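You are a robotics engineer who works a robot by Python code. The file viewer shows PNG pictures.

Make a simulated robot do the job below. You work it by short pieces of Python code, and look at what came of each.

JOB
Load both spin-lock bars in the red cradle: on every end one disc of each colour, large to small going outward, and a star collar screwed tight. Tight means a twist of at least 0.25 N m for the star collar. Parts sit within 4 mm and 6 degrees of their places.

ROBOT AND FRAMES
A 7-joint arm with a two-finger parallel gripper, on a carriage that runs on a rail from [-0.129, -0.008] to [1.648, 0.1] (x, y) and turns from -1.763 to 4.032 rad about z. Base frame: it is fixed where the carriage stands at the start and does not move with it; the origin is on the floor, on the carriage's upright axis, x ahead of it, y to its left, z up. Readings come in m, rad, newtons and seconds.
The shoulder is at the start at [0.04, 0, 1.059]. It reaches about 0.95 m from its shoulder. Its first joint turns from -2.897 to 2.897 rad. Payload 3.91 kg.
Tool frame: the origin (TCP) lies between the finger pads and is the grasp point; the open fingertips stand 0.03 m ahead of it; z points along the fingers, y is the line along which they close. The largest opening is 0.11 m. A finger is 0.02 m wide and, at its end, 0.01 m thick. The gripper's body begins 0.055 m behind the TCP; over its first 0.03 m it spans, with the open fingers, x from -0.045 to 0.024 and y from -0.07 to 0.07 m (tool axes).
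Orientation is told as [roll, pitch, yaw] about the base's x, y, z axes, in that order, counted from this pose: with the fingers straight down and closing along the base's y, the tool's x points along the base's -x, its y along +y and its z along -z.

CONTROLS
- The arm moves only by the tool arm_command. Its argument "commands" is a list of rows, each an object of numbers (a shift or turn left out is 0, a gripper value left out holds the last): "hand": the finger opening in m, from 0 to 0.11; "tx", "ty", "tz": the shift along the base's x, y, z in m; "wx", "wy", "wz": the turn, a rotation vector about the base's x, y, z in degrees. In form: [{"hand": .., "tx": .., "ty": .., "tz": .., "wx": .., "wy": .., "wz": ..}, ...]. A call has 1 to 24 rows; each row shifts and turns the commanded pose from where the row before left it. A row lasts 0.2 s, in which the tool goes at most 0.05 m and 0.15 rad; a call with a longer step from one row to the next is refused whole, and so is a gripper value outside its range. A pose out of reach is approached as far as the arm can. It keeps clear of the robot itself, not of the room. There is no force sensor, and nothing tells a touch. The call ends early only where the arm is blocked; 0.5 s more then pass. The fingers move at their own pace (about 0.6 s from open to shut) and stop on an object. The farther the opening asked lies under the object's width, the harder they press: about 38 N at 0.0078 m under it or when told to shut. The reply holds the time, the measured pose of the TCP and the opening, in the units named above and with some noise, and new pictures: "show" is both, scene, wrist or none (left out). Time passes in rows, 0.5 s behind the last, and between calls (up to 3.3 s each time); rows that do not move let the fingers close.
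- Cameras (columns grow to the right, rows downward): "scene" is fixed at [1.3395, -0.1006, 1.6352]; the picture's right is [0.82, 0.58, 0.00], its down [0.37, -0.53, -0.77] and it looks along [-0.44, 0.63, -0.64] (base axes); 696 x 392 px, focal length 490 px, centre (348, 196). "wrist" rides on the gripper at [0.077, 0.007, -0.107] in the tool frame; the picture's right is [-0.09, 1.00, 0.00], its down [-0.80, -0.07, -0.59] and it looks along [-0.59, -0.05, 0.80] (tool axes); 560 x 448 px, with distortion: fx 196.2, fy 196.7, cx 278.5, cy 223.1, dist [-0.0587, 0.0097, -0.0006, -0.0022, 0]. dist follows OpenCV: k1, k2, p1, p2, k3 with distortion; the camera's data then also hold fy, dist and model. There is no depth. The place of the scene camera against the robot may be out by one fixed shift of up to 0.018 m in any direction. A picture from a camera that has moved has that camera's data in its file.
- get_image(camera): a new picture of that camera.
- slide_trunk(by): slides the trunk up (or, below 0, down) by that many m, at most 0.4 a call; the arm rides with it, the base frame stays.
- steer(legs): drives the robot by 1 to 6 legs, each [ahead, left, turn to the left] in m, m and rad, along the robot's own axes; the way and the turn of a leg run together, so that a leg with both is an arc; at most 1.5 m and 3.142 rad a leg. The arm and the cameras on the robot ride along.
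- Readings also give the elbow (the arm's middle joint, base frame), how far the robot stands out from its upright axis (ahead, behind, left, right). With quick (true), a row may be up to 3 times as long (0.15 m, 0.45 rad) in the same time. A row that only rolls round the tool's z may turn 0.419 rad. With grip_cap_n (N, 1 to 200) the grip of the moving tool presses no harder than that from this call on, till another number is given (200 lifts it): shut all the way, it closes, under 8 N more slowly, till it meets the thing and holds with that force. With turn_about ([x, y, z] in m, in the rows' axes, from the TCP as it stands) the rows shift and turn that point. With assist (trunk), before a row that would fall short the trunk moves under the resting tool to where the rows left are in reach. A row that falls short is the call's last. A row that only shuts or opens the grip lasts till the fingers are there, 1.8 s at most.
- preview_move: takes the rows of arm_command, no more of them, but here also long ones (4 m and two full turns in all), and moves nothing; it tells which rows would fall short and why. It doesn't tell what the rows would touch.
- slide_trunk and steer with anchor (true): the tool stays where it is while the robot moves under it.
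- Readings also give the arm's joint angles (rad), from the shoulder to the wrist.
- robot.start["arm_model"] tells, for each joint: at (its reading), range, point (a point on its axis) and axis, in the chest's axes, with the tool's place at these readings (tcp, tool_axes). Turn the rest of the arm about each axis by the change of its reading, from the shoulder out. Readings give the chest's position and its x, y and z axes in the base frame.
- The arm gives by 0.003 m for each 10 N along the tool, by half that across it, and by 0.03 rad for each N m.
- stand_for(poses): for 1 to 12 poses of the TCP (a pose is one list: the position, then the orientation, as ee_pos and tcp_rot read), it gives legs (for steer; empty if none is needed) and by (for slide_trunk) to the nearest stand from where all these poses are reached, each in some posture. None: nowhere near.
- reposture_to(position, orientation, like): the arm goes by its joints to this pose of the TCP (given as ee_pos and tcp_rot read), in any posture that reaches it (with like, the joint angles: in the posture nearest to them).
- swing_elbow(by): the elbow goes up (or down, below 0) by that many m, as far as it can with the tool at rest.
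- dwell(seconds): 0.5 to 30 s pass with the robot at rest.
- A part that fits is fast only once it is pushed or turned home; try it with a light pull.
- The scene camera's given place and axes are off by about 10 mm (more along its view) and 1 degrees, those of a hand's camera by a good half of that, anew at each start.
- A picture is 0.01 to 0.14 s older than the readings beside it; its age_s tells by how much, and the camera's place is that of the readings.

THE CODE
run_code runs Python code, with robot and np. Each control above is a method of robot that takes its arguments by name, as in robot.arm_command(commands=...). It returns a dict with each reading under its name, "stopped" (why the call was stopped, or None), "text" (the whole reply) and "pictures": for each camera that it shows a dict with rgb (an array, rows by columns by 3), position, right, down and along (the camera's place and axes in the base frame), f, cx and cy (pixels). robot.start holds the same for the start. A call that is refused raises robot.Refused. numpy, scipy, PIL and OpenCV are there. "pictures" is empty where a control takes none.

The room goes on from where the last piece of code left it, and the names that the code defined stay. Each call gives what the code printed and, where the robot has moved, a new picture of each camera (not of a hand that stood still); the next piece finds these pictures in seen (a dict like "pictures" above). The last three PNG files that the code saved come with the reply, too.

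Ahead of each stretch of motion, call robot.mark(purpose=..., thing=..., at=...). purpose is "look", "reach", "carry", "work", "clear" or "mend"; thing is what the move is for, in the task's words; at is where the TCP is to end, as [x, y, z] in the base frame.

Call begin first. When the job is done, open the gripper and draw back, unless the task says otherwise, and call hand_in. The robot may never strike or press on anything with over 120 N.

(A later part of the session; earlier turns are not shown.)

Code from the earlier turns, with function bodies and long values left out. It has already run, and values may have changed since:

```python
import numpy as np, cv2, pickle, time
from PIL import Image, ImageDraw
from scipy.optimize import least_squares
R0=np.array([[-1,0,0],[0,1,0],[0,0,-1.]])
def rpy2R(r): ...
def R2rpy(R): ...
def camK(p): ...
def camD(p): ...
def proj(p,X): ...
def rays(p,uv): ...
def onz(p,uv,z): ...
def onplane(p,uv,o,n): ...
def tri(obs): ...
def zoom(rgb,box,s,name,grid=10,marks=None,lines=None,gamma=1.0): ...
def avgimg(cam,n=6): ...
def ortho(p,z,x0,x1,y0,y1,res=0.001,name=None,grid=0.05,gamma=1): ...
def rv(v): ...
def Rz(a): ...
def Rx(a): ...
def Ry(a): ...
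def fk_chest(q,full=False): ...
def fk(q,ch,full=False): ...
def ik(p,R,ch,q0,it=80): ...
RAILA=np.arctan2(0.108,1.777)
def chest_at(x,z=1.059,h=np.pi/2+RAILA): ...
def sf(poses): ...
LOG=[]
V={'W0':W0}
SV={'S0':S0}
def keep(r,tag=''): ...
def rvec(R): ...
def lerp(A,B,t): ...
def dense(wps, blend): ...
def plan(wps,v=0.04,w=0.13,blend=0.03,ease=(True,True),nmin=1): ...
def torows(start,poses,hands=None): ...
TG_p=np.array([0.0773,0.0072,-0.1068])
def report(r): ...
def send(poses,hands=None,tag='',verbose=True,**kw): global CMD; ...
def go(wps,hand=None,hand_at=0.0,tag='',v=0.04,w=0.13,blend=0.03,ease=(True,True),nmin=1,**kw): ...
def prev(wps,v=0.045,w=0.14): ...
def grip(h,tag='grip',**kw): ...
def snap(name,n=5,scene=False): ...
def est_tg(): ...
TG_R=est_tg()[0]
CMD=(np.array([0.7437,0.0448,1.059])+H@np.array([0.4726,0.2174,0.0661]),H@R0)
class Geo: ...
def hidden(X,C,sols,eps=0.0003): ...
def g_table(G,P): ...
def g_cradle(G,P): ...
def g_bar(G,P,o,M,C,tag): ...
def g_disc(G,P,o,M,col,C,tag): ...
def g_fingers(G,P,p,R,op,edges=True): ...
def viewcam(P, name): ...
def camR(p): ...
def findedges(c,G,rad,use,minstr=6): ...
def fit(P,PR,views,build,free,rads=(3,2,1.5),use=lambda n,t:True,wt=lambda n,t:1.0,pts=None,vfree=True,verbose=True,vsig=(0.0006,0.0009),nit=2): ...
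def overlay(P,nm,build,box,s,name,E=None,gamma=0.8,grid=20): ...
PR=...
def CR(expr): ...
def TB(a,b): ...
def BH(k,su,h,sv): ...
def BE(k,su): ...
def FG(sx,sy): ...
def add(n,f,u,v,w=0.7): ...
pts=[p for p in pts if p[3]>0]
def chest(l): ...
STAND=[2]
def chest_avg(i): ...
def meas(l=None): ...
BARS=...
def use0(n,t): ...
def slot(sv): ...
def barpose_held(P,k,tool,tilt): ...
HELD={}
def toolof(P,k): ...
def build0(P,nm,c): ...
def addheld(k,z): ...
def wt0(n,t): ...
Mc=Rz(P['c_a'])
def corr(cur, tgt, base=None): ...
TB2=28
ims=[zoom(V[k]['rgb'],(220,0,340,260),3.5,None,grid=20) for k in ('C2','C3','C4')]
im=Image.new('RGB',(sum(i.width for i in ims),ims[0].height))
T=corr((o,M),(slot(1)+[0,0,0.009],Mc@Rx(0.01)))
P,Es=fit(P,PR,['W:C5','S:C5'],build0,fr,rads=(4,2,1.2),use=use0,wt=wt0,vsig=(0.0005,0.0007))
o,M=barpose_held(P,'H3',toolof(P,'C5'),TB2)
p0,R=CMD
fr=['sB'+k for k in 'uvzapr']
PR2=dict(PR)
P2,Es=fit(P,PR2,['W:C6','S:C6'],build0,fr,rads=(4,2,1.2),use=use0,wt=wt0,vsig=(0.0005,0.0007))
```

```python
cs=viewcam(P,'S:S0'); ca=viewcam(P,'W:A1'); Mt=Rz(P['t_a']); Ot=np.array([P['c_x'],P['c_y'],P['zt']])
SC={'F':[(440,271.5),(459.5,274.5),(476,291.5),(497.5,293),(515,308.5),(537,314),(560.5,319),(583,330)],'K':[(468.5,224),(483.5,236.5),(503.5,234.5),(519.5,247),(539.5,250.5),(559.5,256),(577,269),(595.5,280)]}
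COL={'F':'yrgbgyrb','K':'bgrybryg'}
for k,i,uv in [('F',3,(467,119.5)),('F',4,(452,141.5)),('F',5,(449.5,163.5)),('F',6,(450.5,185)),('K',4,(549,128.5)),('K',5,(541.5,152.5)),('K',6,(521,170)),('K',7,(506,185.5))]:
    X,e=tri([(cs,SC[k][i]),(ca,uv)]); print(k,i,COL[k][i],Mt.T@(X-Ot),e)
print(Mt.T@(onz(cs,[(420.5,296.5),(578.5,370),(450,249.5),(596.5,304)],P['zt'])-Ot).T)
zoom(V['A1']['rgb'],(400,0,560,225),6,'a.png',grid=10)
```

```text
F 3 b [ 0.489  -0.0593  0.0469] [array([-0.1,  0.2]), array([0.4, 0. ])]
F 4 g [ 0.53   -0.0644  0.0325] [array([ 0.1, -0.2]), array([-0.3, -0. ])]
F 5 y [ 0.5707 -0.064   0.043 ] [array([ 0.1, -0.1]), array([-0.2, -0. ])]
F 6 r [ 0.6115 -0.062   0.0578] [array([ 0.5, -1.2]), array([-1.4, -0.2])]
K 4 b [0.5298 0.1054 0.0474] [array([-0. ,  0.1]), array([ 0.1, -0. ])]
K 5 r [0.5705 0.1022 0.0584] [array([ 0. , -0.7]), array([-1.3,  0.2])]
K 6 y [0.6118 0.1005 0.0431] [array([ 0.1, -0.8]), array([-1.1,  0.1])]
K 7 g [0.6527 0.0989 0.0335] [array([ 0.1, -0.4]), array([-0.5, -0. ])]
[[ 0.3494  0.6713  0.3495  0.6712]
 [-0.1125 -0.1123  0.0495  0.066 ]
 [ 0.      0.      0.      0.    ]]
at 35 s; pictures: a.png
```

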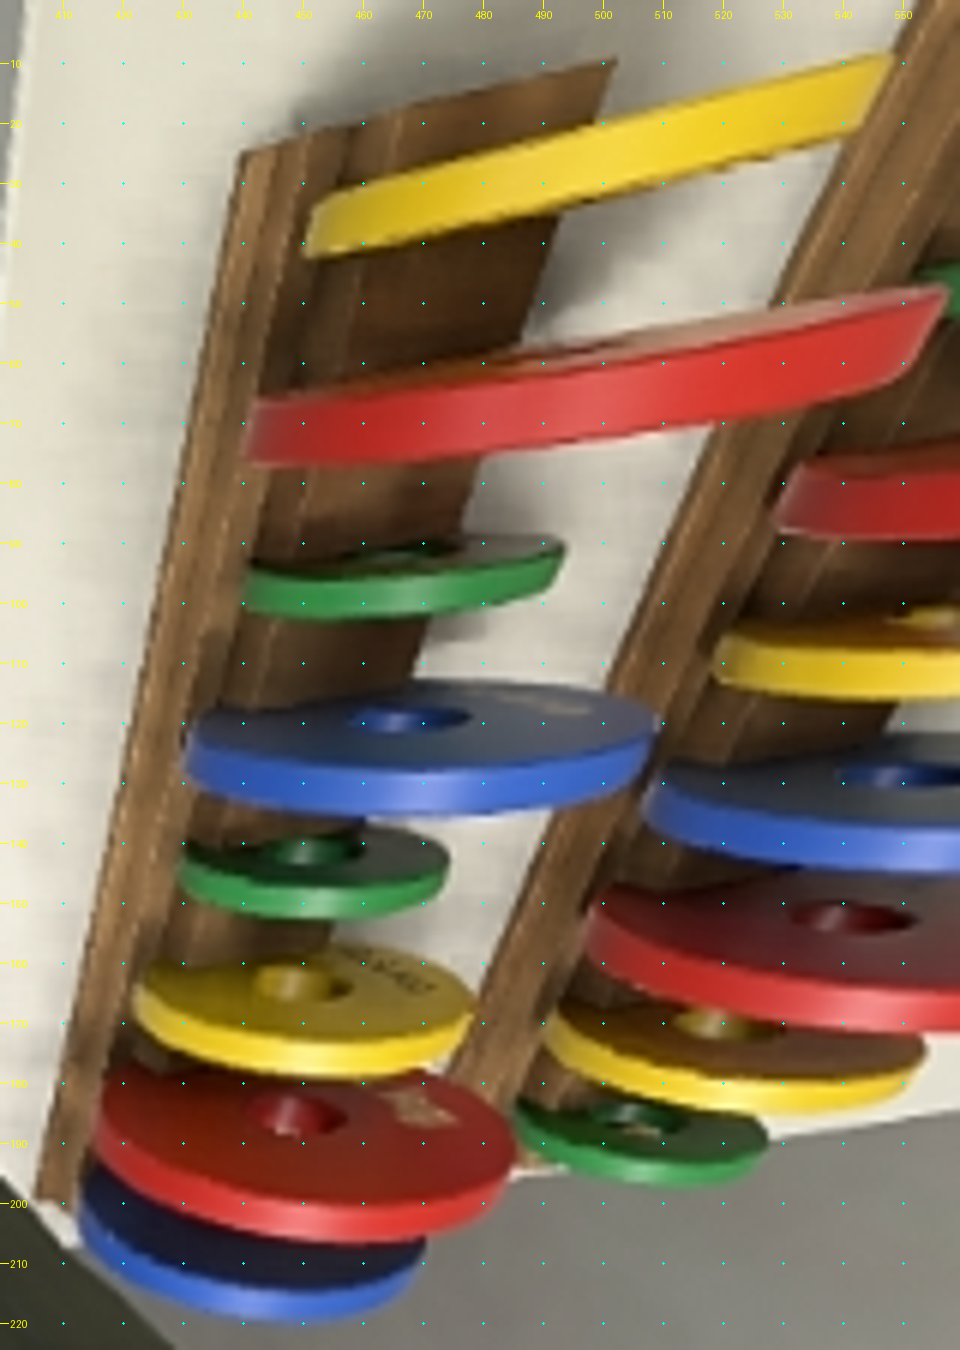

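```python
OT=np.array([0.746,0.6114,0.818]); MT=Rz(RAILA)
def T2B(p): return OT+MT@np.array(p,float)
def B2T(p): return (np.array(p)-OT)@MT
PR.update(Rr=(0.0625,0.005),Rb=(0.053,0.005),Ry=(0.047,0.005),Rg=(0.037,0.005),Tr=(0.0145,0.003),Tb=(0.012,0.003),Ty=(0.0105,0.003),Tg=(0.009,0.003),hole=(0.0135,0.002),
  vF=(-0.0655,0.005),vK=(0.0965,0.005),zr=(0.066,0.01),zb=(0.056,0.01),zy=(0.05,0.01),zg=(0.04,0.01))
DISCS=[k+str(i) for k in 'FK' for i in range(8)]; DC={d:COL[d[0]][int(d[1])] for d in DISCS}
for d in DISCS: PR.update({d+'u':(0.366+0.041*int(d[1]),0.003),d+'v':(0,0.0005),d+'a':(0,0.01),d+'p':(0,0.005)})
for k in PR: P.setdefault(k,PR[k][0])
def rackpose(P,d): return T2B([P[d+'u'],P['v'+d[0]]+P[d+'v'],P['z'+DC[d]]]),MT@Rz(P[d+'a'])@Ry(P[d+'p'])
INRACK={}
def build1(P,nm,c):
    G=build0(P,nm,c)
    for d in INRACK.get(nm[2:],DISCS): g_disc(G,P,*rackpose(P,d),DC[d],c['position'],'d')
    for k in 'FK': G.box(T2B([0,0,0]),MT,0.35,0.672,P['v'+k]-0.047,P['v'+k]+0.047,0,0.025)
    return G
# initial heights and radii from the scene silhouettes
for d,a,b in [('F6',(571.5,288.5),(550,348)),('F3',(506,267.5),(488,318.5)),('F5',(545.5,291),(529,336.5)),('F4',(521,291),(509,326))]:
    Q=B2T(onplane(cs,[a,b],T2B([0.366+0.041*int(d[1]),0,0]),MT[:,0])); Cc=B2T(cs['position'])
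    def f(x):
        out=[]
        for q in Q:
            t=(q-Cc)[1:]; t/=np.linalg.norm(t); out.append(abs(np.cross(t,np.array([-0.0655,x[0]])-Cc[1:]))-x[1])
        return out
    x=least_squares(f,[0.05,0.05]).x; print(d,DC[d],x); P['z'+DC[d]]=x[0]; P['R'+DC[d]]=x[1]
fd=[k for k in PR if k[0] in 'FK' or k in('Rr','Rb','Ry','Rg','Tr','Tb','Ty','Tg','hole','vF','vK','zr','zb','zy','zg')]
def use1(n,t): return use0(n,t)
def wt1(n,t): return 0.4 if t=='do' else (2.0 if t=='ds' else wt0(n,t))
t0=time.time(); P,Es=fit(P,PR,['S:S0','W:A1','W:A2','W:B1'],build1,fd,rads=(3,2,1.2),use=use1,wt=wt1,vsig=(0.0005,0.0007)); print(time.time()-t0)
overlay(P,'W:A1',build1,(400,0,560,225),6,'a.png'); overlay(P,'S:S0',build1,(410,190,620,380),7,'b.png'); overlay(P,'W:A2',build1,(0,150,110,290),8,'c.png')
```

```text
F6 r [0.0604 0.0594]
F3 b [0.0542 0.0537]
F5 y [0.0453 0.0467]
F4 g [0.0331 0.0366]
S:S0 1929 med 0.20 
W:A1 936 med 0.20 [-0.4  1.3 -1.1 -0.   0.1  0.3]
W:A2 475 med 0.19 [-0.8 -0.4  0.1  0.2 -1.   0.9]
W:B1 586 med 0.20 [ 0.3 -0.1 -0.1 -0.  -0.4 -0. ]
Rr 58.09±0.09; Rb 52.08±0.09; Ry 45.21±0.10; Rg 34.38±0.24; Tr 13.23±0.11; Tb 11.71±0.12; Ty 11.14±0.10; Tg 8.94±0.12; hole 13.63±0.43; vF -71.20±0.26; vK 89.41±0.30; zr 67.31±0.25; zb 59.94±0.25; zy 51.89±0.27; zg 40.97±0.46; F0u 369.38±0.14; F0v -0.38±0.24; F0a 4.49±2.51; F0p -2.22±2.96; F1u 409.71±0.13; F1v 0.15±0.26; F1a 3.31±2.00; F1p -1.79±2.50; F2u 449.92±0.13; F2v -0.09±0.28; F2a 5.39±3.80; F2p 1.66±4.00; F3u 490.50±0.12; F3v 0.21±0.24; F3a 3.44±2.38; F3p 2.21±2.86; F4u 530.59±0.13; F4v -0.09±0.27; F4a 1.33±3.92; F4p -1.81±4.02; F5u 570.79±0.14; F5v -0.01±0.26; F5a -4.17±3.22; F5p -0.60±3.43; F6u 611.14±0.15; F6v 0.05±0.26; F6a -1.46±2.68; F6p 1.72±3.04; F7u 651.18±0.14; F7v 0.09±0.26; F7a 3.15±2.84; F7p 4.95±3.21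; K0u 369.47±0.20; K0v -0.11±0.29; K0a -1.73±4.32; K0p -0.12±3.99; K1u 409.82±0.21; K1v -0.14±0.37; K1a 1.43±5.81; K1p 0.28±4.63; K2u 450.00±0.16; K2v -0.40±0.29; K2a 1.27±3.08; K2p 1.77±3.29; K3u 490.11±0.16; K3v 0.19±0.34; K3a 1.35±3.84; K3p -1.93±3.76; K4u 530.52±0.15; K4v 0.38±0.32; K4a -1.07±3.08; K4p 0.27±3.41; K5u 570.30±0.14; K5v -0.11±0.32; K5a -1.86±2.73; K5p 1.72±3.05; K6u 610.83±0.15; K6v 0.22±0.31; K6a 0.27±3.43; K6p 2.39±3.55; K7u 650.89±0.17; K7v -0.10±0.32; K7a 1.47±4.79; K7p 2.56±4.36
17.618684768676758
at 35 s; pictures: a.png, b.png, c.png
```

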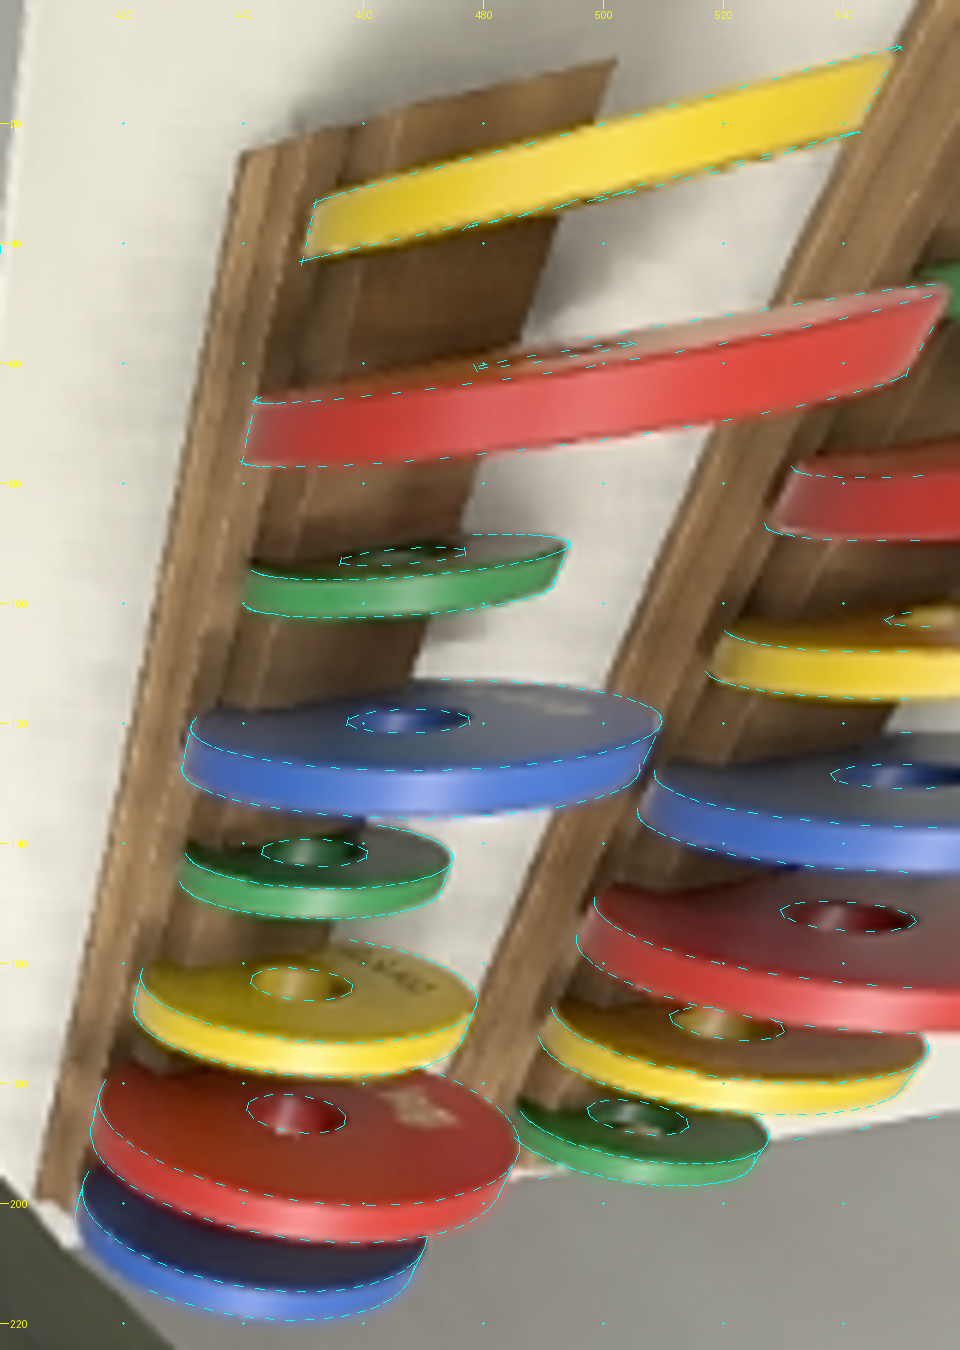

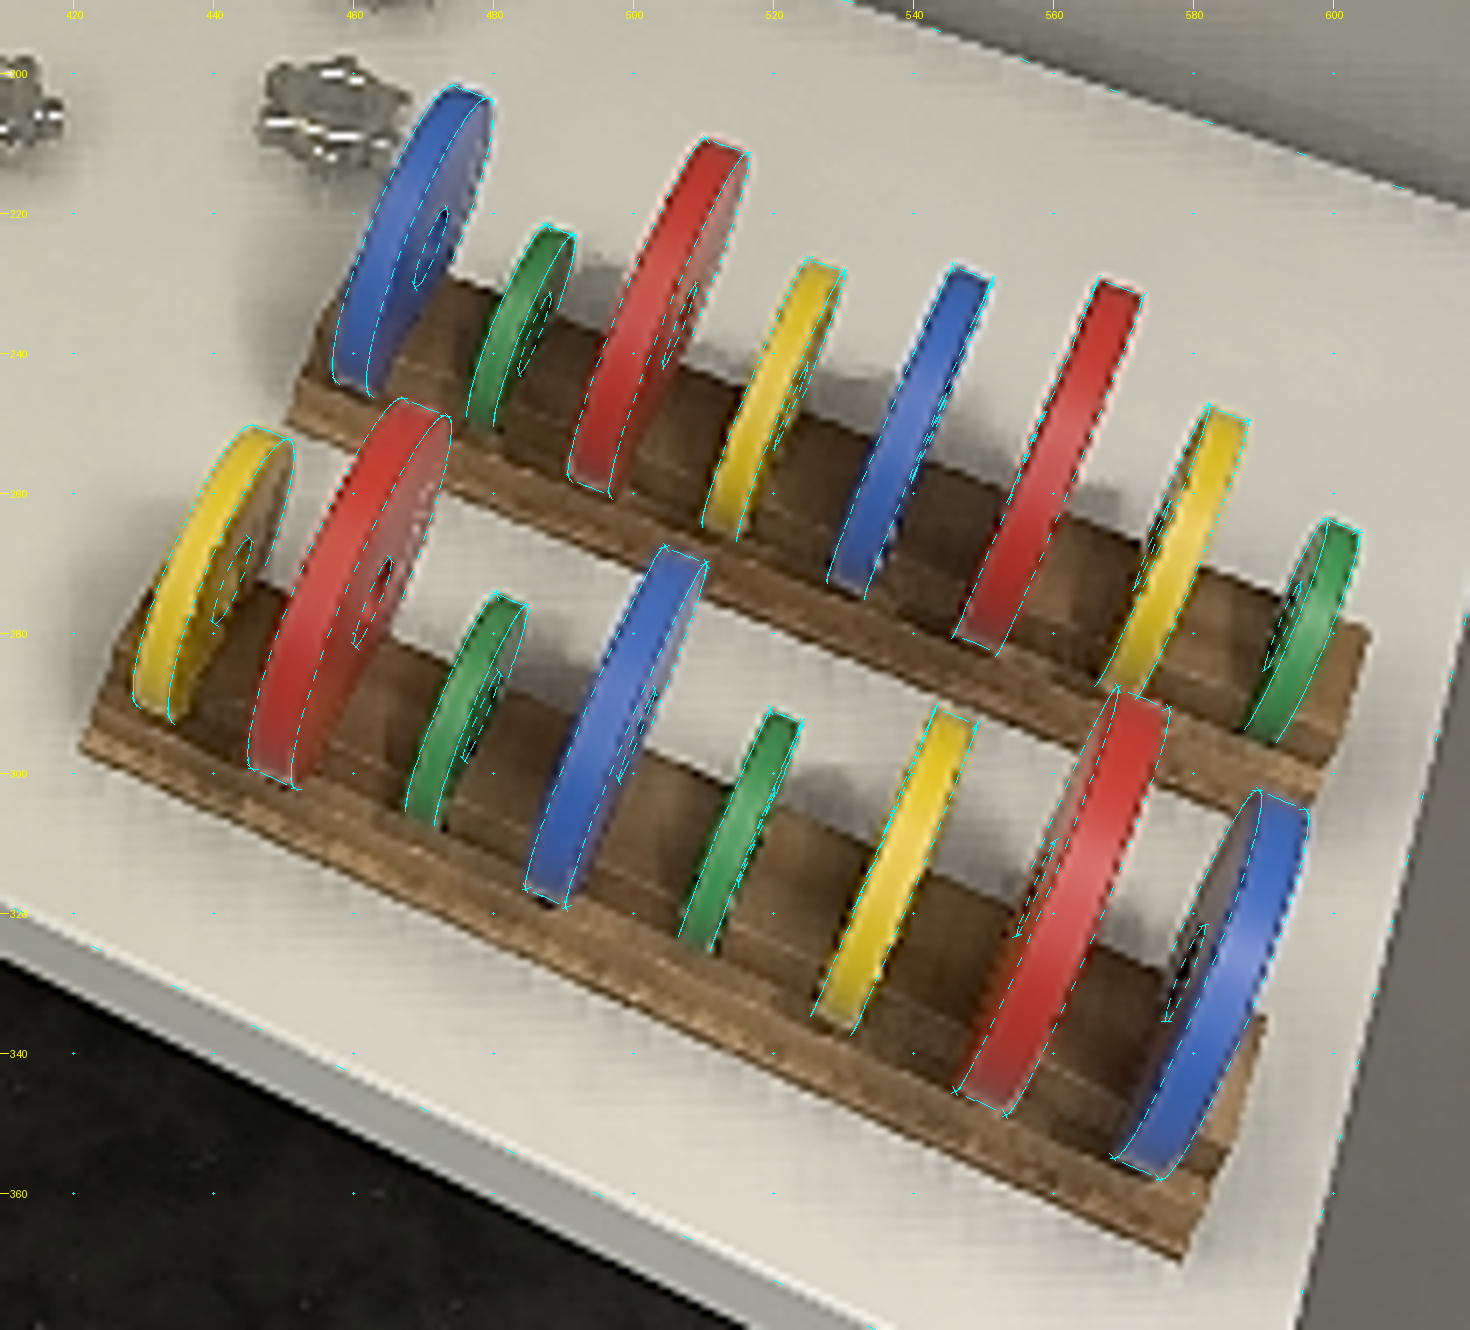

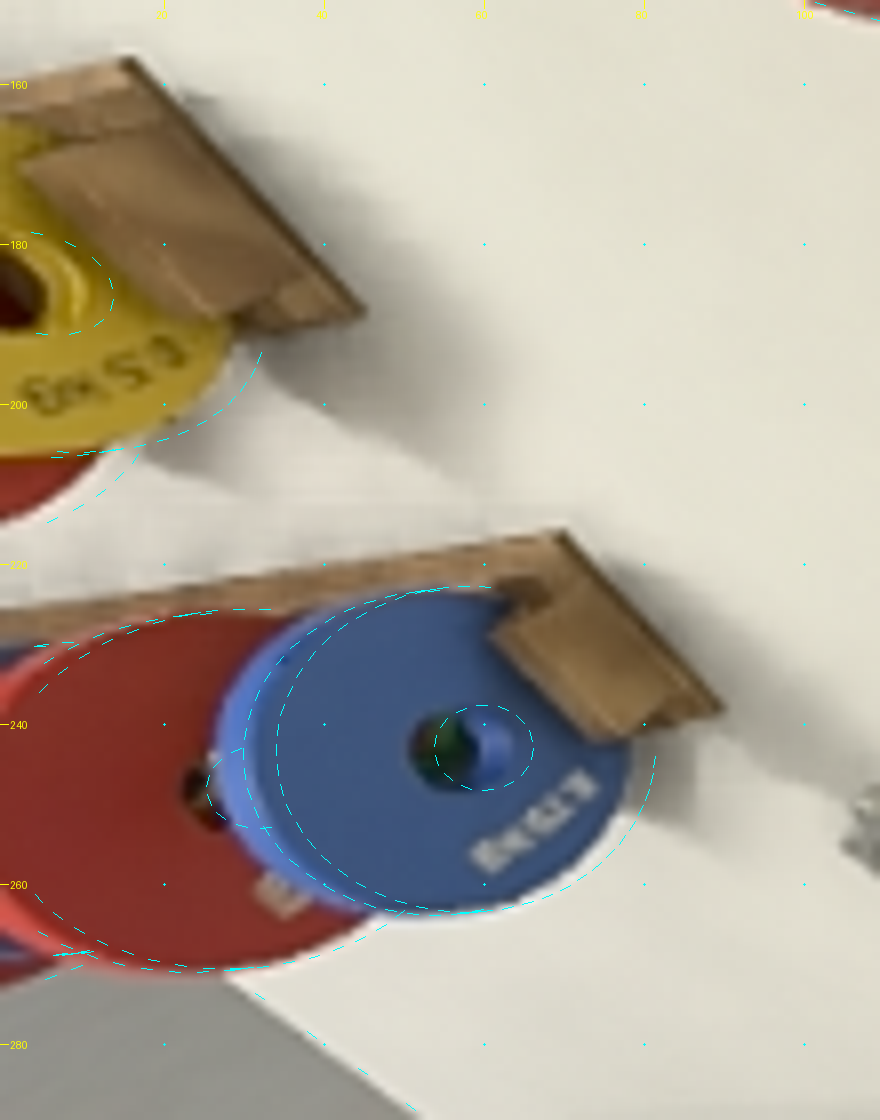

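```python
_viewcam0=viewcam
def viewcam(P,name):
    c=_viewcam0(P,name)
    if name[0]=='W': c['dist']=np.array(c['dist'])+[P['k1'],P['k2'],P['p1'],P['p2'],0]; c['fy']=c['fy']*(1+P['wfy'])
    else: c['cx']+=P['scx']; c['cy']+=P['scy']; c['dist']=np.array([P['sk1'],0,0,0,0.])
    return c
PR.update(k1=(0,.004),k2=(0,.002),p1=(0,.001),p2=(0,.001),wfy=(0,.002),wf=(0,.008),wcx=(0,2),wcy=(0,2),scx=(0,1),scy=(0,1),sk1=(0,.005),sf=(0,.006))
for k in PR: P.setdefault(k,PR[k][0])
def build1(P,nm,c):
    G=build0(P,nm,c); L=INRACK.get(nm[2:],DISCS)
    for d in L: g_disc(G,P,*rackpose(P,d),DC[d],c['position'],'d')
    for k in 'FK':
        G.box(OT,MT,0.35,0.672,P['v'+k]-0.042,P['v'+k]+0.042,0,0.017)
        for i in range(9): G.box(OT,MT,0.349+0.0402*i-(0.012 if i else 0),0.349+0.0402*i+(0.012 if i<8 else 0),P['v'+k]-0.031,P['v'+k]+0.031,0,0.036)
    return G
for k in ('B3','B4','B6','B7','B8','C1','C4','C5','C6','B2','W0'): INRACK[k]=[]
for k in V: V[k]['tool']=meas(LOG[V[k]['log']])
views=['S:S0','W:W0','W:A1','W:A2','W:B1','W:B2','W:B3','W:B4','W:B6','W:C1','W:C4']
allk=[k for k in PR if not k.startswith(('H3','sB'))]
add('W:A2',lambda P,c: rackpose(P,'K0')[0]-MT[:,0]*P['Tb']/2,56.8,243.2,3)
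t0=time.time(); P,Es=fit(P,PR,views,build1,allk,rads=(5,3,1.5,1.2),use=use1,wt=wt1,pts=[(a,b,c,0.3*d) for a,b,c,d in pts],vsig=(0.0005,0.0007)); print(time.time()-t0)
overlay(P,'W:A2',build1,(0,100,270,300),5.5,'a.png');overlay(P,'W:B1',build1,(0,200,200,330),7,'b.png')
```

```text
S:S0 2107 med 0.20 
W:W0 334 med 0.20 [-0.1  0.2  0.   0.1  0.1  0.1]
W:A1 1038 med 0.20 [ 0.   0.3  0.1  0.1 -0.2 -0.3]
W:A2 524 med 0.17 [-0.4 -0.2  0.   0.   0.2  0.3]
W:B1 800 med 0.19 [ 0.3 -0.1 -0.1 -0.1  0.   0. ]
W:B2 445 med 0.20 [ 0.1 -0.3  0.1 -0.1 -0.1 -0.2]
W:B3 180 med 0.18 [-0.1  0.4 -0.4  0.3  0.1  0.1]
W:B4 168 med 0.22 [-0.  -0.2  0.1 -0.1  0.  -0.3]
W:B6 304 med 0.22 [-0.2  0.   0.3 -0.5  0.2 -0.1]
W:C1 107 med 0.14 [ 0.1 -0.1 -0.2 -0.  -0.   0.2]
W:C4 167 med 0.16 [ 0.1  0.3 -0.1  0.2 -0.1  0.2]
ht0 -5.11±0.39; ht1 -6.08±0.13; ht2 1.83±0.63; hr0 -3.43±1.04; hr1 -3.89±1.11; hr2 6.38±0.80; st0 3.82±1.37; st1 -12.55±2.33; st2 6.22±2.29; sr0 11.57±1.79; sr1 -7.57±1.44; sr2 -2.41±1.35; sf -2.35±2.70; wf -0.13±1.20; wcx -702.13±268.93; wcy -79.31±292.36; zt 818.16±0.68; t_x 457.42±0.45; t_y 418.73±0.42; t_a 60.77±0.65; t_l 998.77±0.87; t_w 548.74±0.58; c_x 745.70±0.33; c_y 611.42±0.24; c_a 61.14±0.66; bu 72.09±0.36; bv 129.04±0.45; bt 4.05±1.42; pw 31.70±0.06; ph 85.31±0.23; nh 66.08±0.24; nb 11.60±0.10; nt 23.28±0.09; sv 85.09±0.08; pu0 60.61±0.07; pu1 71.95±0.08; lu 52.20±0.08; l1 58.51±0.15; lw 11.89±0.10; lh 69.18±0.24; h0 59.96±0.11; h1 73.80±0.12; hr 15.78±0.04; af 38.16±0.11; tr 11.45±0.27; bl 148.99±0.99; b1x 735.34±0.38; b1y 823.63±0.30; b1a 268.57±1.94; b2x 718.37±0.38; b2y 923.87±0.37; b2a 10.80±1.69; fw 9.32±0.37; ft 10.00±1.00; tz 30.06±0.45; fo 0.50±0.13; b1nx 681.72±0.37; b1ny 828.51±0.29; b1na 246.94±1.55; H10 -0.91±0.36; H11 -0.04±0.11; H12 18.38±0.85; H1r0 -21.11±9.49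; H1r1 -6.20±4.80; H1r2 3.56±2.00; sFu 0.64±0.61; sFv 0.39±0.34; sFz -0.17±0.42; sFa 1.04±3.59; sFp 0.31±2.86; sFr -0.31±9.17; H20 -1.26±0.42; H21 -0.12±0.14; H22 25.29±1.06; H2r0 -34.00±11.51; H2r1 93.09±10.48; H2r2 5.92±3.39; Rr 57.64±0.08; Rb 51.70±0.08; Ry 44.88±0.07; Rg 34.24±0.09; Tr 13.16±0.10; Tb 11.66±0.11; Ty 10.97±0.10; Tg 8.87±0.11; hole 13.51±0.35; vF -74.92±0.42; vK 84.78±0.48; zr 71.52±0.67; zb 64.24±0.67; zy 56.04±0.67; zg 45.19±0.71; F0u 369.78±0.43; F0v -0.28±0.22; F0a 4.84±2.57; F0p -0.01±2.56; F1u 409.98±0.44; F1v -0.16±0.22; F1a 0.91±2.13; F1p -2.92±2.25; F2u 449.78±0.46; F2v -0.10±0.27; F2a 3.90±3.66; F2p 1.57±3.71; F3u 490.00±0.48; F3v 0.15±0.22; F3a 2.77±2.42; F3p 1.44±2.70; F4u 529.80±0.50; F4v 0.04±0.26; F4a 2.21±3.71; F4p -1.72±3.70; F5u 569.93±0.53; F5v -0.02±0.23; F5a -8.45±3.00; F5p -4.17±2.98; F6u 609.91±0.56; F6v 0.18±0.23; F6a -2.29±2.74; F6p -1.99±2.90; F7u 649.61±0.61; F7v 0.09±0.26; F7a 2.71±2.93; F7p 2.86±3.16; K0u 369.87±0.47; K0v 0.05±0.27; K0a -3.11±4.11; K0p -0.92±3.80; K1u 409.81±0.48; K1v 0.02±0.33; K1a 2.28±5.60; K1p 0.33±4.37; K2u 449.84±0.49; K2v -0.22±0.26; K2a 2.42±3.15; K2p 0.96±3.14; K3u 489.70±0.50; K3v 0.32±0.28; K3a 2.43±3.75; K3p -2.60±3.49; K4u 529.68±0.52; K4v -0.14±0.28; K4a -1.68±3.15; K4p 1.97±3.31; K5u 569.26±0.55; K5v -0.33±0.28; K5a -3.22±2.80; K5p 1.44±2.80; K6u 609.58±0.58; K6v 0.34±0.28; K6a 0.65±3.45; K6p 2.10±3.44; K7u 649.45±0.62; K7v -0.16±0.32; K7a -0.07±4.50; K7p 0.89±4.05; k1 -1.16±0.66; k2 0.25±0.19; p1 0.01±0.21; p2 -0.32±0.30; wfy -0.75±0.75; scx -150.50±841.72; scy -211.61±878.42; sk1 -1.05±3.43
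73.92496061325073
at 35 s; pictures: a.png, b.png
```

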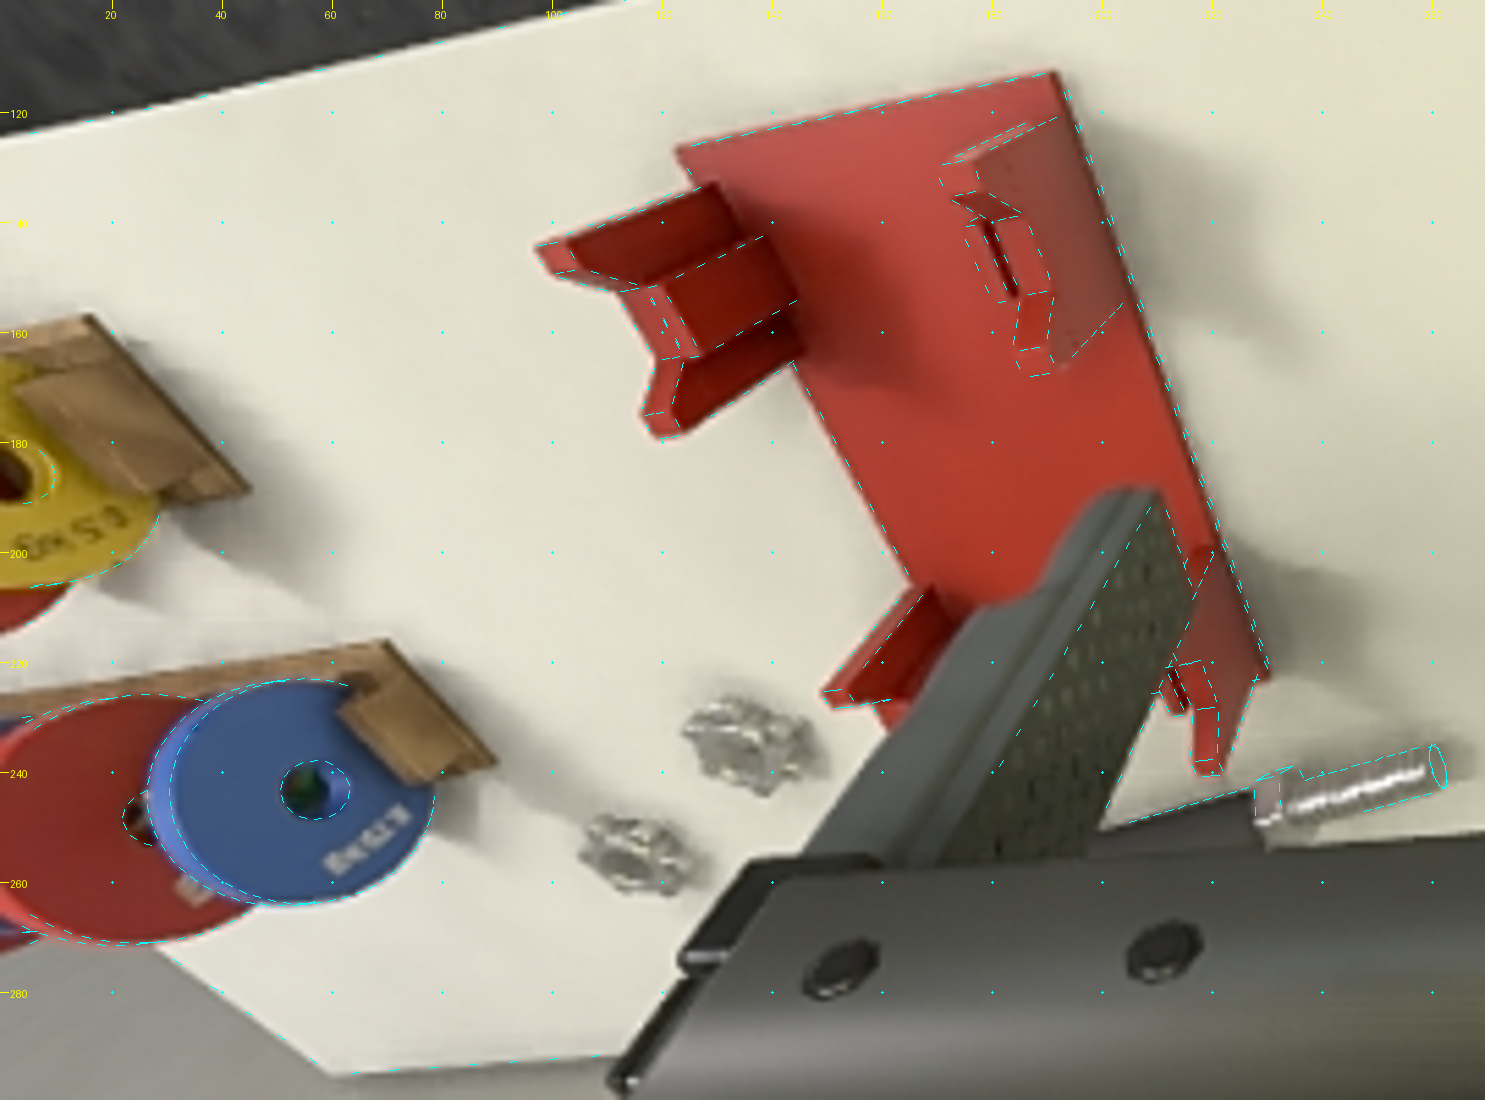

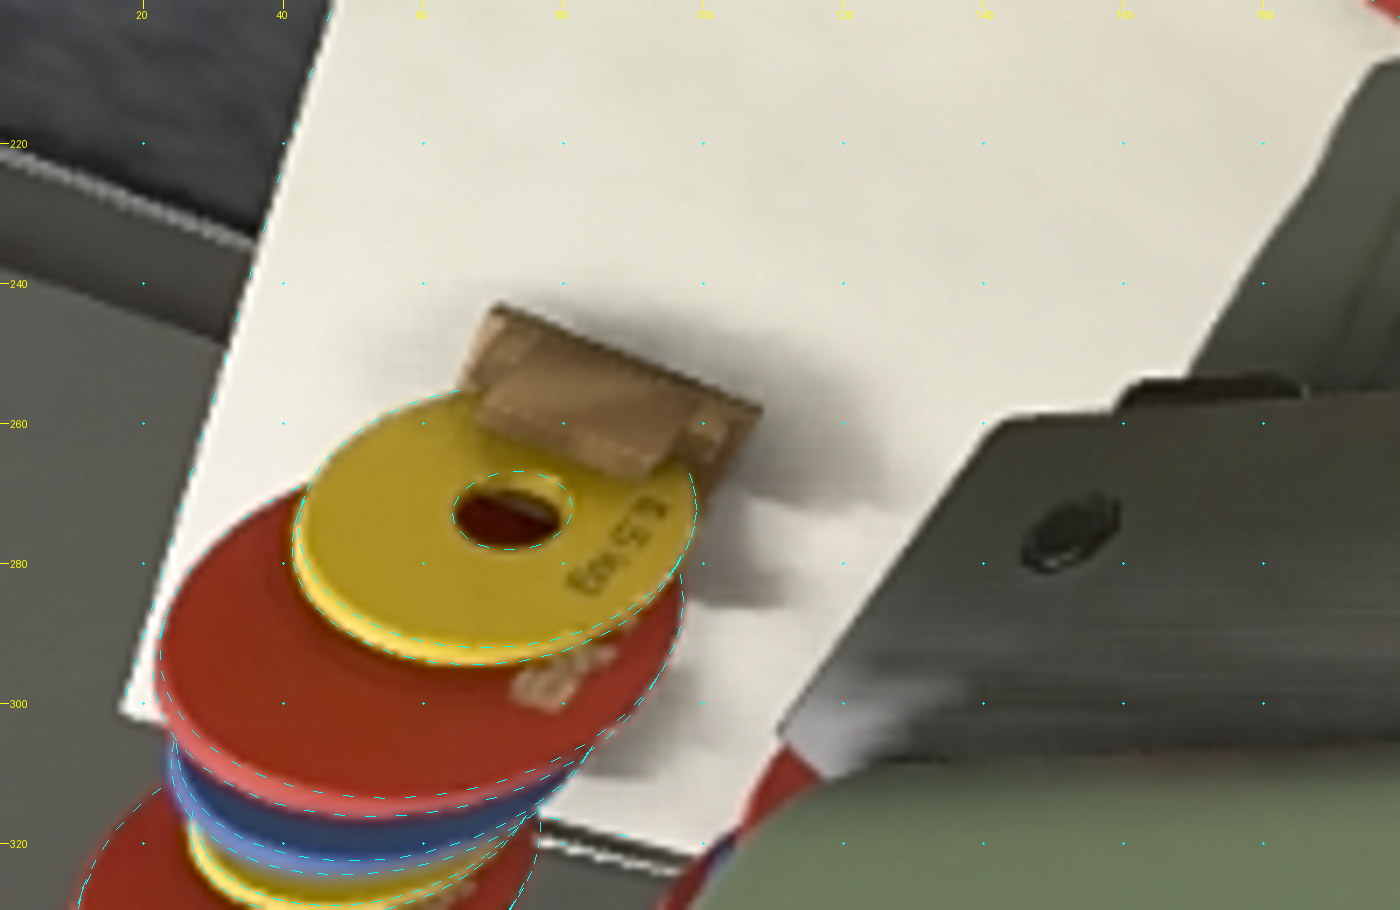

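```python
lib5=r'''
import copy
def Rpinch(t): return MT@Rx(np.radians(t))@Rz(np.pi/2)@R0
def Rdia(t,cam): return MT@Rx(np.radians(t))@(R0 if cam<0 else Rz(np.pi)@R0)   # cam: side (table u) on which the camera stands
def barframe(P,b):
    b='s'+b
    o=np.array([P['c_x'],P['c_y'],P['zt']+P['nh']+P['af']/2])+Rz(P['c_a'])@[P[b+'u'],(-1 if b=='sF' else 1)*P['sv']+P[b+'v'],P[b+'z']]
    return o,Rz(P['c_a']+P[b+'a'])@Ry(P[b+'p'])@Rx(P[b+'r'])
AXP=np.array([[0,-1,0],[1,0,0],[0,0,1.]])  # first column: tool y
def heldpose(P,k,tool,mode):
    p,R=tool; B=AXP if mode=='pinch' else np.eye(3)
    return p+R@np.array([P[k+'0'],P[k+'1'],P[k+'2']]),R@B@rv([0,P[k+'a'],P[k+'b']])
def onbarpose(P,d,b):
    o,M=barframe(P,b); return o+M@np.array([P[d+'w'],P[d+'wv'],P[d+'wz']]),M@rv([0,P[d+'wp'],P[d+'wa']])
def frame_along(a,b):
    x=(b-a)/np.linalg.norm(b-a); y=np.cross(x,[0.3,0.2,0.9]); y/=np.linalg.norm(y); return np.stack([x,y,np.cross(x,y)],1)
def g_robot(G,P,k):
    p,R=V[k]['tool']; l=LOG[V[k]['log']]; op=V[k]['opening']
    g_fingers(G,P,p,R,op,edges=False)
    G.box(p,R,-0.028,0.028,-0.072,0.072,-0.125,-0.05); G.box(p,R,-0.048,0,-0.02,0.02,-0.11,-0.052); G.box(p,R,0.03,0.105,-0.022,0.022,-0.145,-0.09)
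    w=p-R[:,2]*0.205; G.cyl(p,frame_along(p,w),0.05,0.11,0.26,10)
    e=np.array(l['elbow']); G.cyl(w,frame_along(w,e),0.07,-0.05,0.42,10)
    sh=np.array(l['chest position'])+0.04*np.array(l['chest axes'][0]); G.cyl(sh,frame_along(sh,e),0.075,-0.2,0.44,10)
def build(P,nm,c):
    k=nm[2:]
    if k not in STATE: return build1(P,nm,c)
    S=STATE[k]; G=Geo(); C=c['position']; g_table(G,P); g_cradle(G,P)
    for b in 'FB': g_bar(G,P,*barframe(P,b),C,'b'+b)
    for d in S['rack']: g_disc(G,P,*rackpose(P,d),DC[d],C,'d')
    for r in 'FK':
        G.box(OT,MT,0.35,0.672,P['v'+r]-0.042,P['v'+r]+0.042,0,0.017)
        for i in range(9): G.box(OT,MT,0.35+0.04*i-(0.012 if i else 0),0.35+0.04*i+(0.012 if i<8 else 0),P['v'+r]-0.031,P['v'+r]+0.031,0,0.036)
    for d,b in S['on']: g_disc(G,P,*onbarpose(P,d,b),DC[d],C,'e')
    if S['held']:
        d,mode,key=S['held']; g_disc(G,P,*heldpose(P,key,toolof(P,k),mode),DC[d],C,'h')
    if 'extra' in globals(): extra(G,P,k,c,S)
    if c['toolc'] is not None: g_fingers(G,P,*c['toolc'],c['opening'],edges=False)
    else: g_robot(G,P,k)
    return G
def use2(n,t): return not (t in('ffront','crlow') or (t[0]=='b' and t[-1]=='e'))
def wt2(n,t):
    if t in('do','eo','ho'): return 0.6
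    if t in('ds','es','hs'): return 2.0
    return wt0(n,t)
def shot(name,scene=True,n=4):
    snap(name,n,scene); STATE[name]=copy.deepcopy(NOW)
def setp(**d):
    for k,v in d.items(): PR[k]=v; P[k]=v[0]
    return list(d)
def save():
    pickle.dump(dict(P=P,PR=PR,CMD=CMD,LOG=LOG,NOW=NOW,STATE=STATE,STAND=STAND,TG_R=TG_R,TG_p=TG_p),open('state.pkl','wb'))
def F(views,free,rads=(2.5,1.3),PRx=None,verbose=True,keep=True):
    global P
    P2,E=fit(P,PRx or PR,views,build,free,rads=rads,use=use2,wt=wt2,vsig=(0.0005,0.0007),verbose=verbose)
    if keep: P=P2
    return P2,E
def L3(p): return [float(x) for x in p]
'''
open('lib5.py','w').write(lib5); exec(lib5)
STATE={}; NOW=dict(rack=list(DISCS),on=[],held=None)
p0,R=CMD
send([(p0+[0,0,-0.0012],R)]*2,[None,0.046])
tgt=(T2B([0.06,0.02,0.235]),Rpinch(12))
robot.mark(purpose='clear',thing='second spin-lock bar in the back seat',at=L3(tgt[0]))
p0,R=CMD
go([(p0-R[:,2]*0.055,R),tgt],hand=0.03,hand_at=1.2,v=[0.025,0.04],blend=0.025); shot('D1')
g=rackpose(P,'F1')[0]+[0,0,0.042]-Rpinch(12)[:,2]*0.015
robot.mark(purpose='reach',thing='first red disc in the front rack',at=L3(g))
h=chest_avg(len(LOG)-1); d=0.30; an=RAILA-h[3]
r=keep(robot.steer(legs=[[float(d*np.cos(an)),float(d*np.sin(an)),0.0]]),'steer'); STAND.append(len(LOG)-1); print(r['text'])
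h2=chest(LOG[-1]); dR=Rz(h2[3]-h[3]); CMD=(np.array(h2[:3])+dR@(CMD[0]-h[:3]),dR@CMD[1]); report(r); shot('D2')
```

```text
t 36.1 stop None p [0.7374 0.685  0.9252] err mm [-0.8  1.3 -1.4] rot err mrad [ 1.  -3.4  1.7] open 0.0454 q [-0.133, 0.588, -0.129, 1.845, -0.133, 0.239, 1.703] chest z 1.0576
t 39.7 stop None p [0.8053 0.6364 1.051 ] err mm [ 0.6  1.4 -2. ] rot err mrad [-2.9  1.2 -1.2] open 0.0293 q [0.529, 0.436, 0.51, 1.689, -0.234, 0.871, 0.003] chest z 1.0593
t: 41.9
ee_pos: [1.1105, 0.6528, 1.0512]
tcp_rot: [0.002, -0.207, 1.625]
opening: 0.0293
joint angles: [0.529, 0.435, 0.51, 1.691, -0.234, 0.871, 0.007]
elbow: [1.1272, 0.2785, 1.3898]
trunk travel left (down, up): [-0.505, 0.085]
robot x, y, heading: [1.0444, 0.0605, 1.577]
stands out: [0.622, 0.209, 1.392, 0.817]
chest position: [1.0466, 0.0637, 1.0588]
chest axes: [[-0.0069, 1.0, -0.0001], [-1.0, -0.0069, 0.0001], [0.0001, 0.0001, 1.0]]
t 41.9 stop None p [1.1109 0.6537 1.0512] err mm [ 0.5  0.2 -1.8] rot err mrad [-2.7  1.3 -4.5] open 0.0293 q [0.529, 0.435, 0.51, 1.691, -0.234, 0.871, 0.007] chest z 1.0588
at 42 s; pictures: scene, wrist
```

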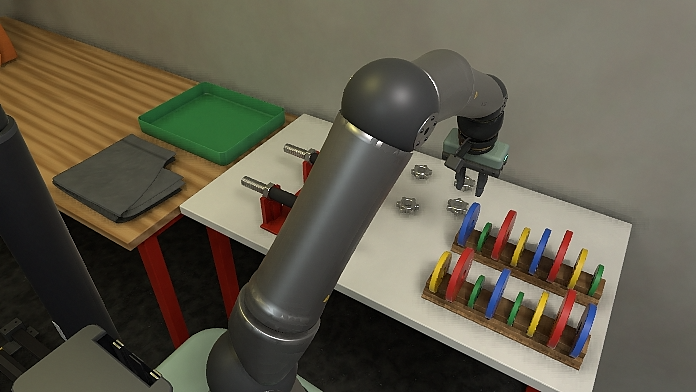

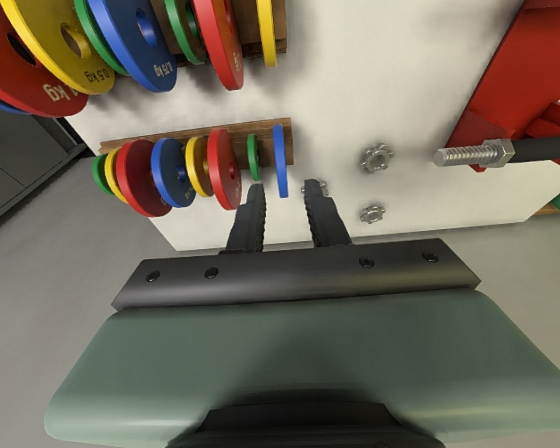

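```python
PR.update(k1=(0,.001),k2=(0,.0003),p1=(0,.0003),p2=(0,.0003),wfy=(0,.0005),wf=(0,.002),wcx=(-0.5,0.4),wcy=(-0.3,0.4))
for d in DISCS: PR[d+'u']=(0.3698+0.04*int(d[1]),0.001); PR[d+'v']=(0,0.0003)
PR['sBu']=(0,0.001); PR['sFu']=(0.0005,0.001)
VIEWS=['S:S0','W:W0','W:A1','W:A2','W:B1','W:B2','W:B3','W:B4','W:B6','W:C1','W:C4','W:D1','W:D2','S:D1']
def BA(views=None,rads=(1.5,1.2),skip=()):
    global P
    ks=[k for k in PR if not k.startswith(('H3',)+tuple(skip))]
    t0=time.time(); P,E=fit(P,PR,views or VIEWS,build,ks,rads=rads,use=use2,wt=wt2,pts=[(a,b,c,0.2*d) for a,b,c,d in pts],vsig=(0.0005,0.0007)); print(time.time()-t0); return E
F(['W:D1','W:D2'],[],rads=(3,))
Es=BA(); save()
overlay(P,'W:D1',build,(60,0,460,270),3.7,'a.png'); overlay(P,'W:D2',build,(60,0,560,250),3,'b.png'); overlay(P,'S:D1',build,(225,120,415,260),7,'c.png')
```

```text
W:D1 504 med 0.25 [ 1.1 -0.9  0.6 -0.1  0.2 -0.8]
W:D2 1084 med 0.38 [ 0.4  0.3  1.  -0.1 -1.   0.7]

S:S0 2093 med 0.20 
W:W0 334 med 0.17 [-0.1  0.2  0.   0.1  0.1  0.2]
W:A1 1037 med 0.22 [ 0.1  0.2 -0.2  0.1 -0.3 -0.4]
W:A2 523 med 0.16 [-0.6 -0.1 -0.2  0.   0.4  0.4]
W:B1 799 med 0.18 [ 0.2  0.  -0.3  0.   0.2 -0.1]
W:B2 448 med 0.20 [ 0.  -0.2  0.  -0.1 -0.1 -0.2]
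W:B3 178 med 0.18 [-0.1  0.4 -0.5  0.3  0.1  0. ]
W:B4 166 med 0.21 [-0.  -0.2  0.  -0.1 -0.  -0.2]
W:B6 302 med 0.24 [-0.2  0.1  0.2 -0.5  0.2 -0.2]
W:C1 105 med 0.14 [ 0.1 -0.1 -0.2 -0.1 -0.   0.2]
W:C4 165 med 0.14 [ 0.1  0.3 -0.2  0.3 -0.1  0.3]
W:D1 499 med 0.17 [ 0.8 -0.7  0.4 -0.   0.  -0.6]
W:D2 1055 med 0.28 [ 0.5  0.5  0.7  0.  -0.5  0.4]
S:D1 1975 med 0.21 
ht0 -4.88±0.29; ht1 -6.09±0.10; ht2 1.79±0.58; hr0 -3.31±0.65; hr1 -3.46±0.77; hr2 6.33±0.58; st0 3.25±1.05; st1 -11.57±1.89; st2 5.29±1.93; sr0 11.29±1.54; sr1 -7.51±1.31; sr2 -2.54±1.21; sf -3.98±2.20; wf -0.35±0.78; wcx -720.52±173.06; wcy -216.90±189.43; zt 818.16±0.63; t_x 457.30±0.41; t_y 418.42±0.40; t_a 60.85±0.58; t_l 998.85±0.62; t_w 548.97±0.48; c_x 745.42±0.22; c_y 611.37±0.22; c_a 61.13±0.56; bu 72.11±0.35; bv 129.05±0.46; bt 3.70±1.36; pw 31.73±0.06; ph 85.34±0.18; nh 66.16±0.20; nb 11.59±0.09; nt 23.24±0.08; sv 85.08±0.07; pu0 60.59±0.06; pu1 71.92±0.07; lu 52.18±0.08; l1 58.49±0.15; lw 11.88±0.09; lh 69.24±0.20; h0 59.95±0.09; h1 73.81±0.10; hr 15.77±0.04; af 38.14±0.09; tr 11.82±0.26; bl 149.00±1.00; b1x 735.12±0.27; b1y 823.57±0.26; b1a 268.48±1.90; b2x 718.16±0.27; b2y 923.80±0.31; b2a 10.76±1.62; fw 9.14±0.35; ft 10.00±1.00; tz 30.03±0.45; fo 0.52±0.13; b1nx 681.53±0.27; b1ny 828.44±0.25; b1na 247.14±1.49; H10 -0.61±0.27; H11 -0.02±0.10; H12 18.33±0.82; H1r0 -17.38±9.20; H1r1 -1.60±5.62; H1r2 2.82±1.89; sFu 0.49±0.19; sFv 0.35±0.12; sFz -0.16±0.22; sFa 2.68±1.76; sFp 0.01±2.20; sFr 0.84±7.81; sBu 0.32±0.19; sBv -0.12±0.23; sBz 0.11±0.29; sBa 7.00±2.43; sBp -0.30±2.44; sBr 2.44±8.13; H20 -1.17±0.35; H21 -0.20±0.14; H22 24.85±1.05; H2r0 -38.90±11.85; H2r1 87.93±10.88; H2r2 8.40±3.53; Rr 57.66±0.06; Rb 51.69±0.05; Ry 44.81±0.05; Rg 34.51±0.06; Tr 12.98±0.07; Tb 11.55±0.07; Ty 10.98±0.07; Tg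 8.73±0.08; hole 13.52±0.15; vF -75.02±0.32; vK 84.71±0.34; zr 71.40±0.62; zb 64.15±0.62; zy 55.93±0.62; zg 44.63±0.63; F0u 369.62±0.20; F0v -0.21±0.14; F0a 4.86±1.93; F0p 1.89±1.98; F1u 409.82±0.21; F1v -0.14±0.14; F1a 2.48±1.67; F1p -3.59±1.80; F2u 449.76±0.22; F2v 0.30±0.14; F2a 0.55±2.86; F2p 2.68±3.16; F3u 489.90±0.22; F3v 0.02±0.13; F3a 1.50±1.95; F3p 0.59±2.12; F4u 529.66±0.24; F4v 0.19±0.15; F4a 2.07±2.94; F4p -0.93±3.23; F5u 569.77±0.25; F5v -0.15±0.14; F5a -8.23±2.27; F5p -6.57±2.39; F6u 609.74±0.27; F6v -0.06±0.14; F6a -2.27±2.09; F6p -2.56±2.37; F7u 649.42±0.30; F7v 0.02±0.17; F7a 2.82±2.15; F7p 4.22±2.56; K0u 369.78±0.22; K0v 0.14±0.15; K0a -1.21±2.21; K0p 0.37±2.48; K1u 409.79±0.23; K1v -0.14±0.18; K1a 1.34±3.76; K1p 0.83±3.71; K2u 449.63±0.22; K2v -0.03±0.15; K2a -0.03±2.06; K2p 0.53±2.27; K3u 489.65±0.23; K3v 0.02±0.16; K3a 0.05±2.67; K3p -2.28±2.72; K4u 529.68±0.24; K4v -0.24±0.15; K4a -4.23±2.20; K4p 3.10±2.55; K5u 569.18±0.25; K5v -0.11±0.15; K5a -3.98±2.02; K5p 1.70±2.14; K6u 609.53±0.28; K6v 0.38±0.17; K6a 1.84±2.56; K6p 1.55±2.82; K7u 649.34±0.30; K7v -0.06±0.17; K7a 0.80±3.49; K7p 2.12±3.57; k1 -1.09±0.43; k2 0.20±0.12; p1 0.05±0.12; p2 -0.23±0.18; wfy -0.25±0.38; scx -40.01±770.37; scy -121.21±807.96; sk1 -0.86±2.90
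52.21450710296631
at 42 s; pictures: a.png, b.png, c.png
```

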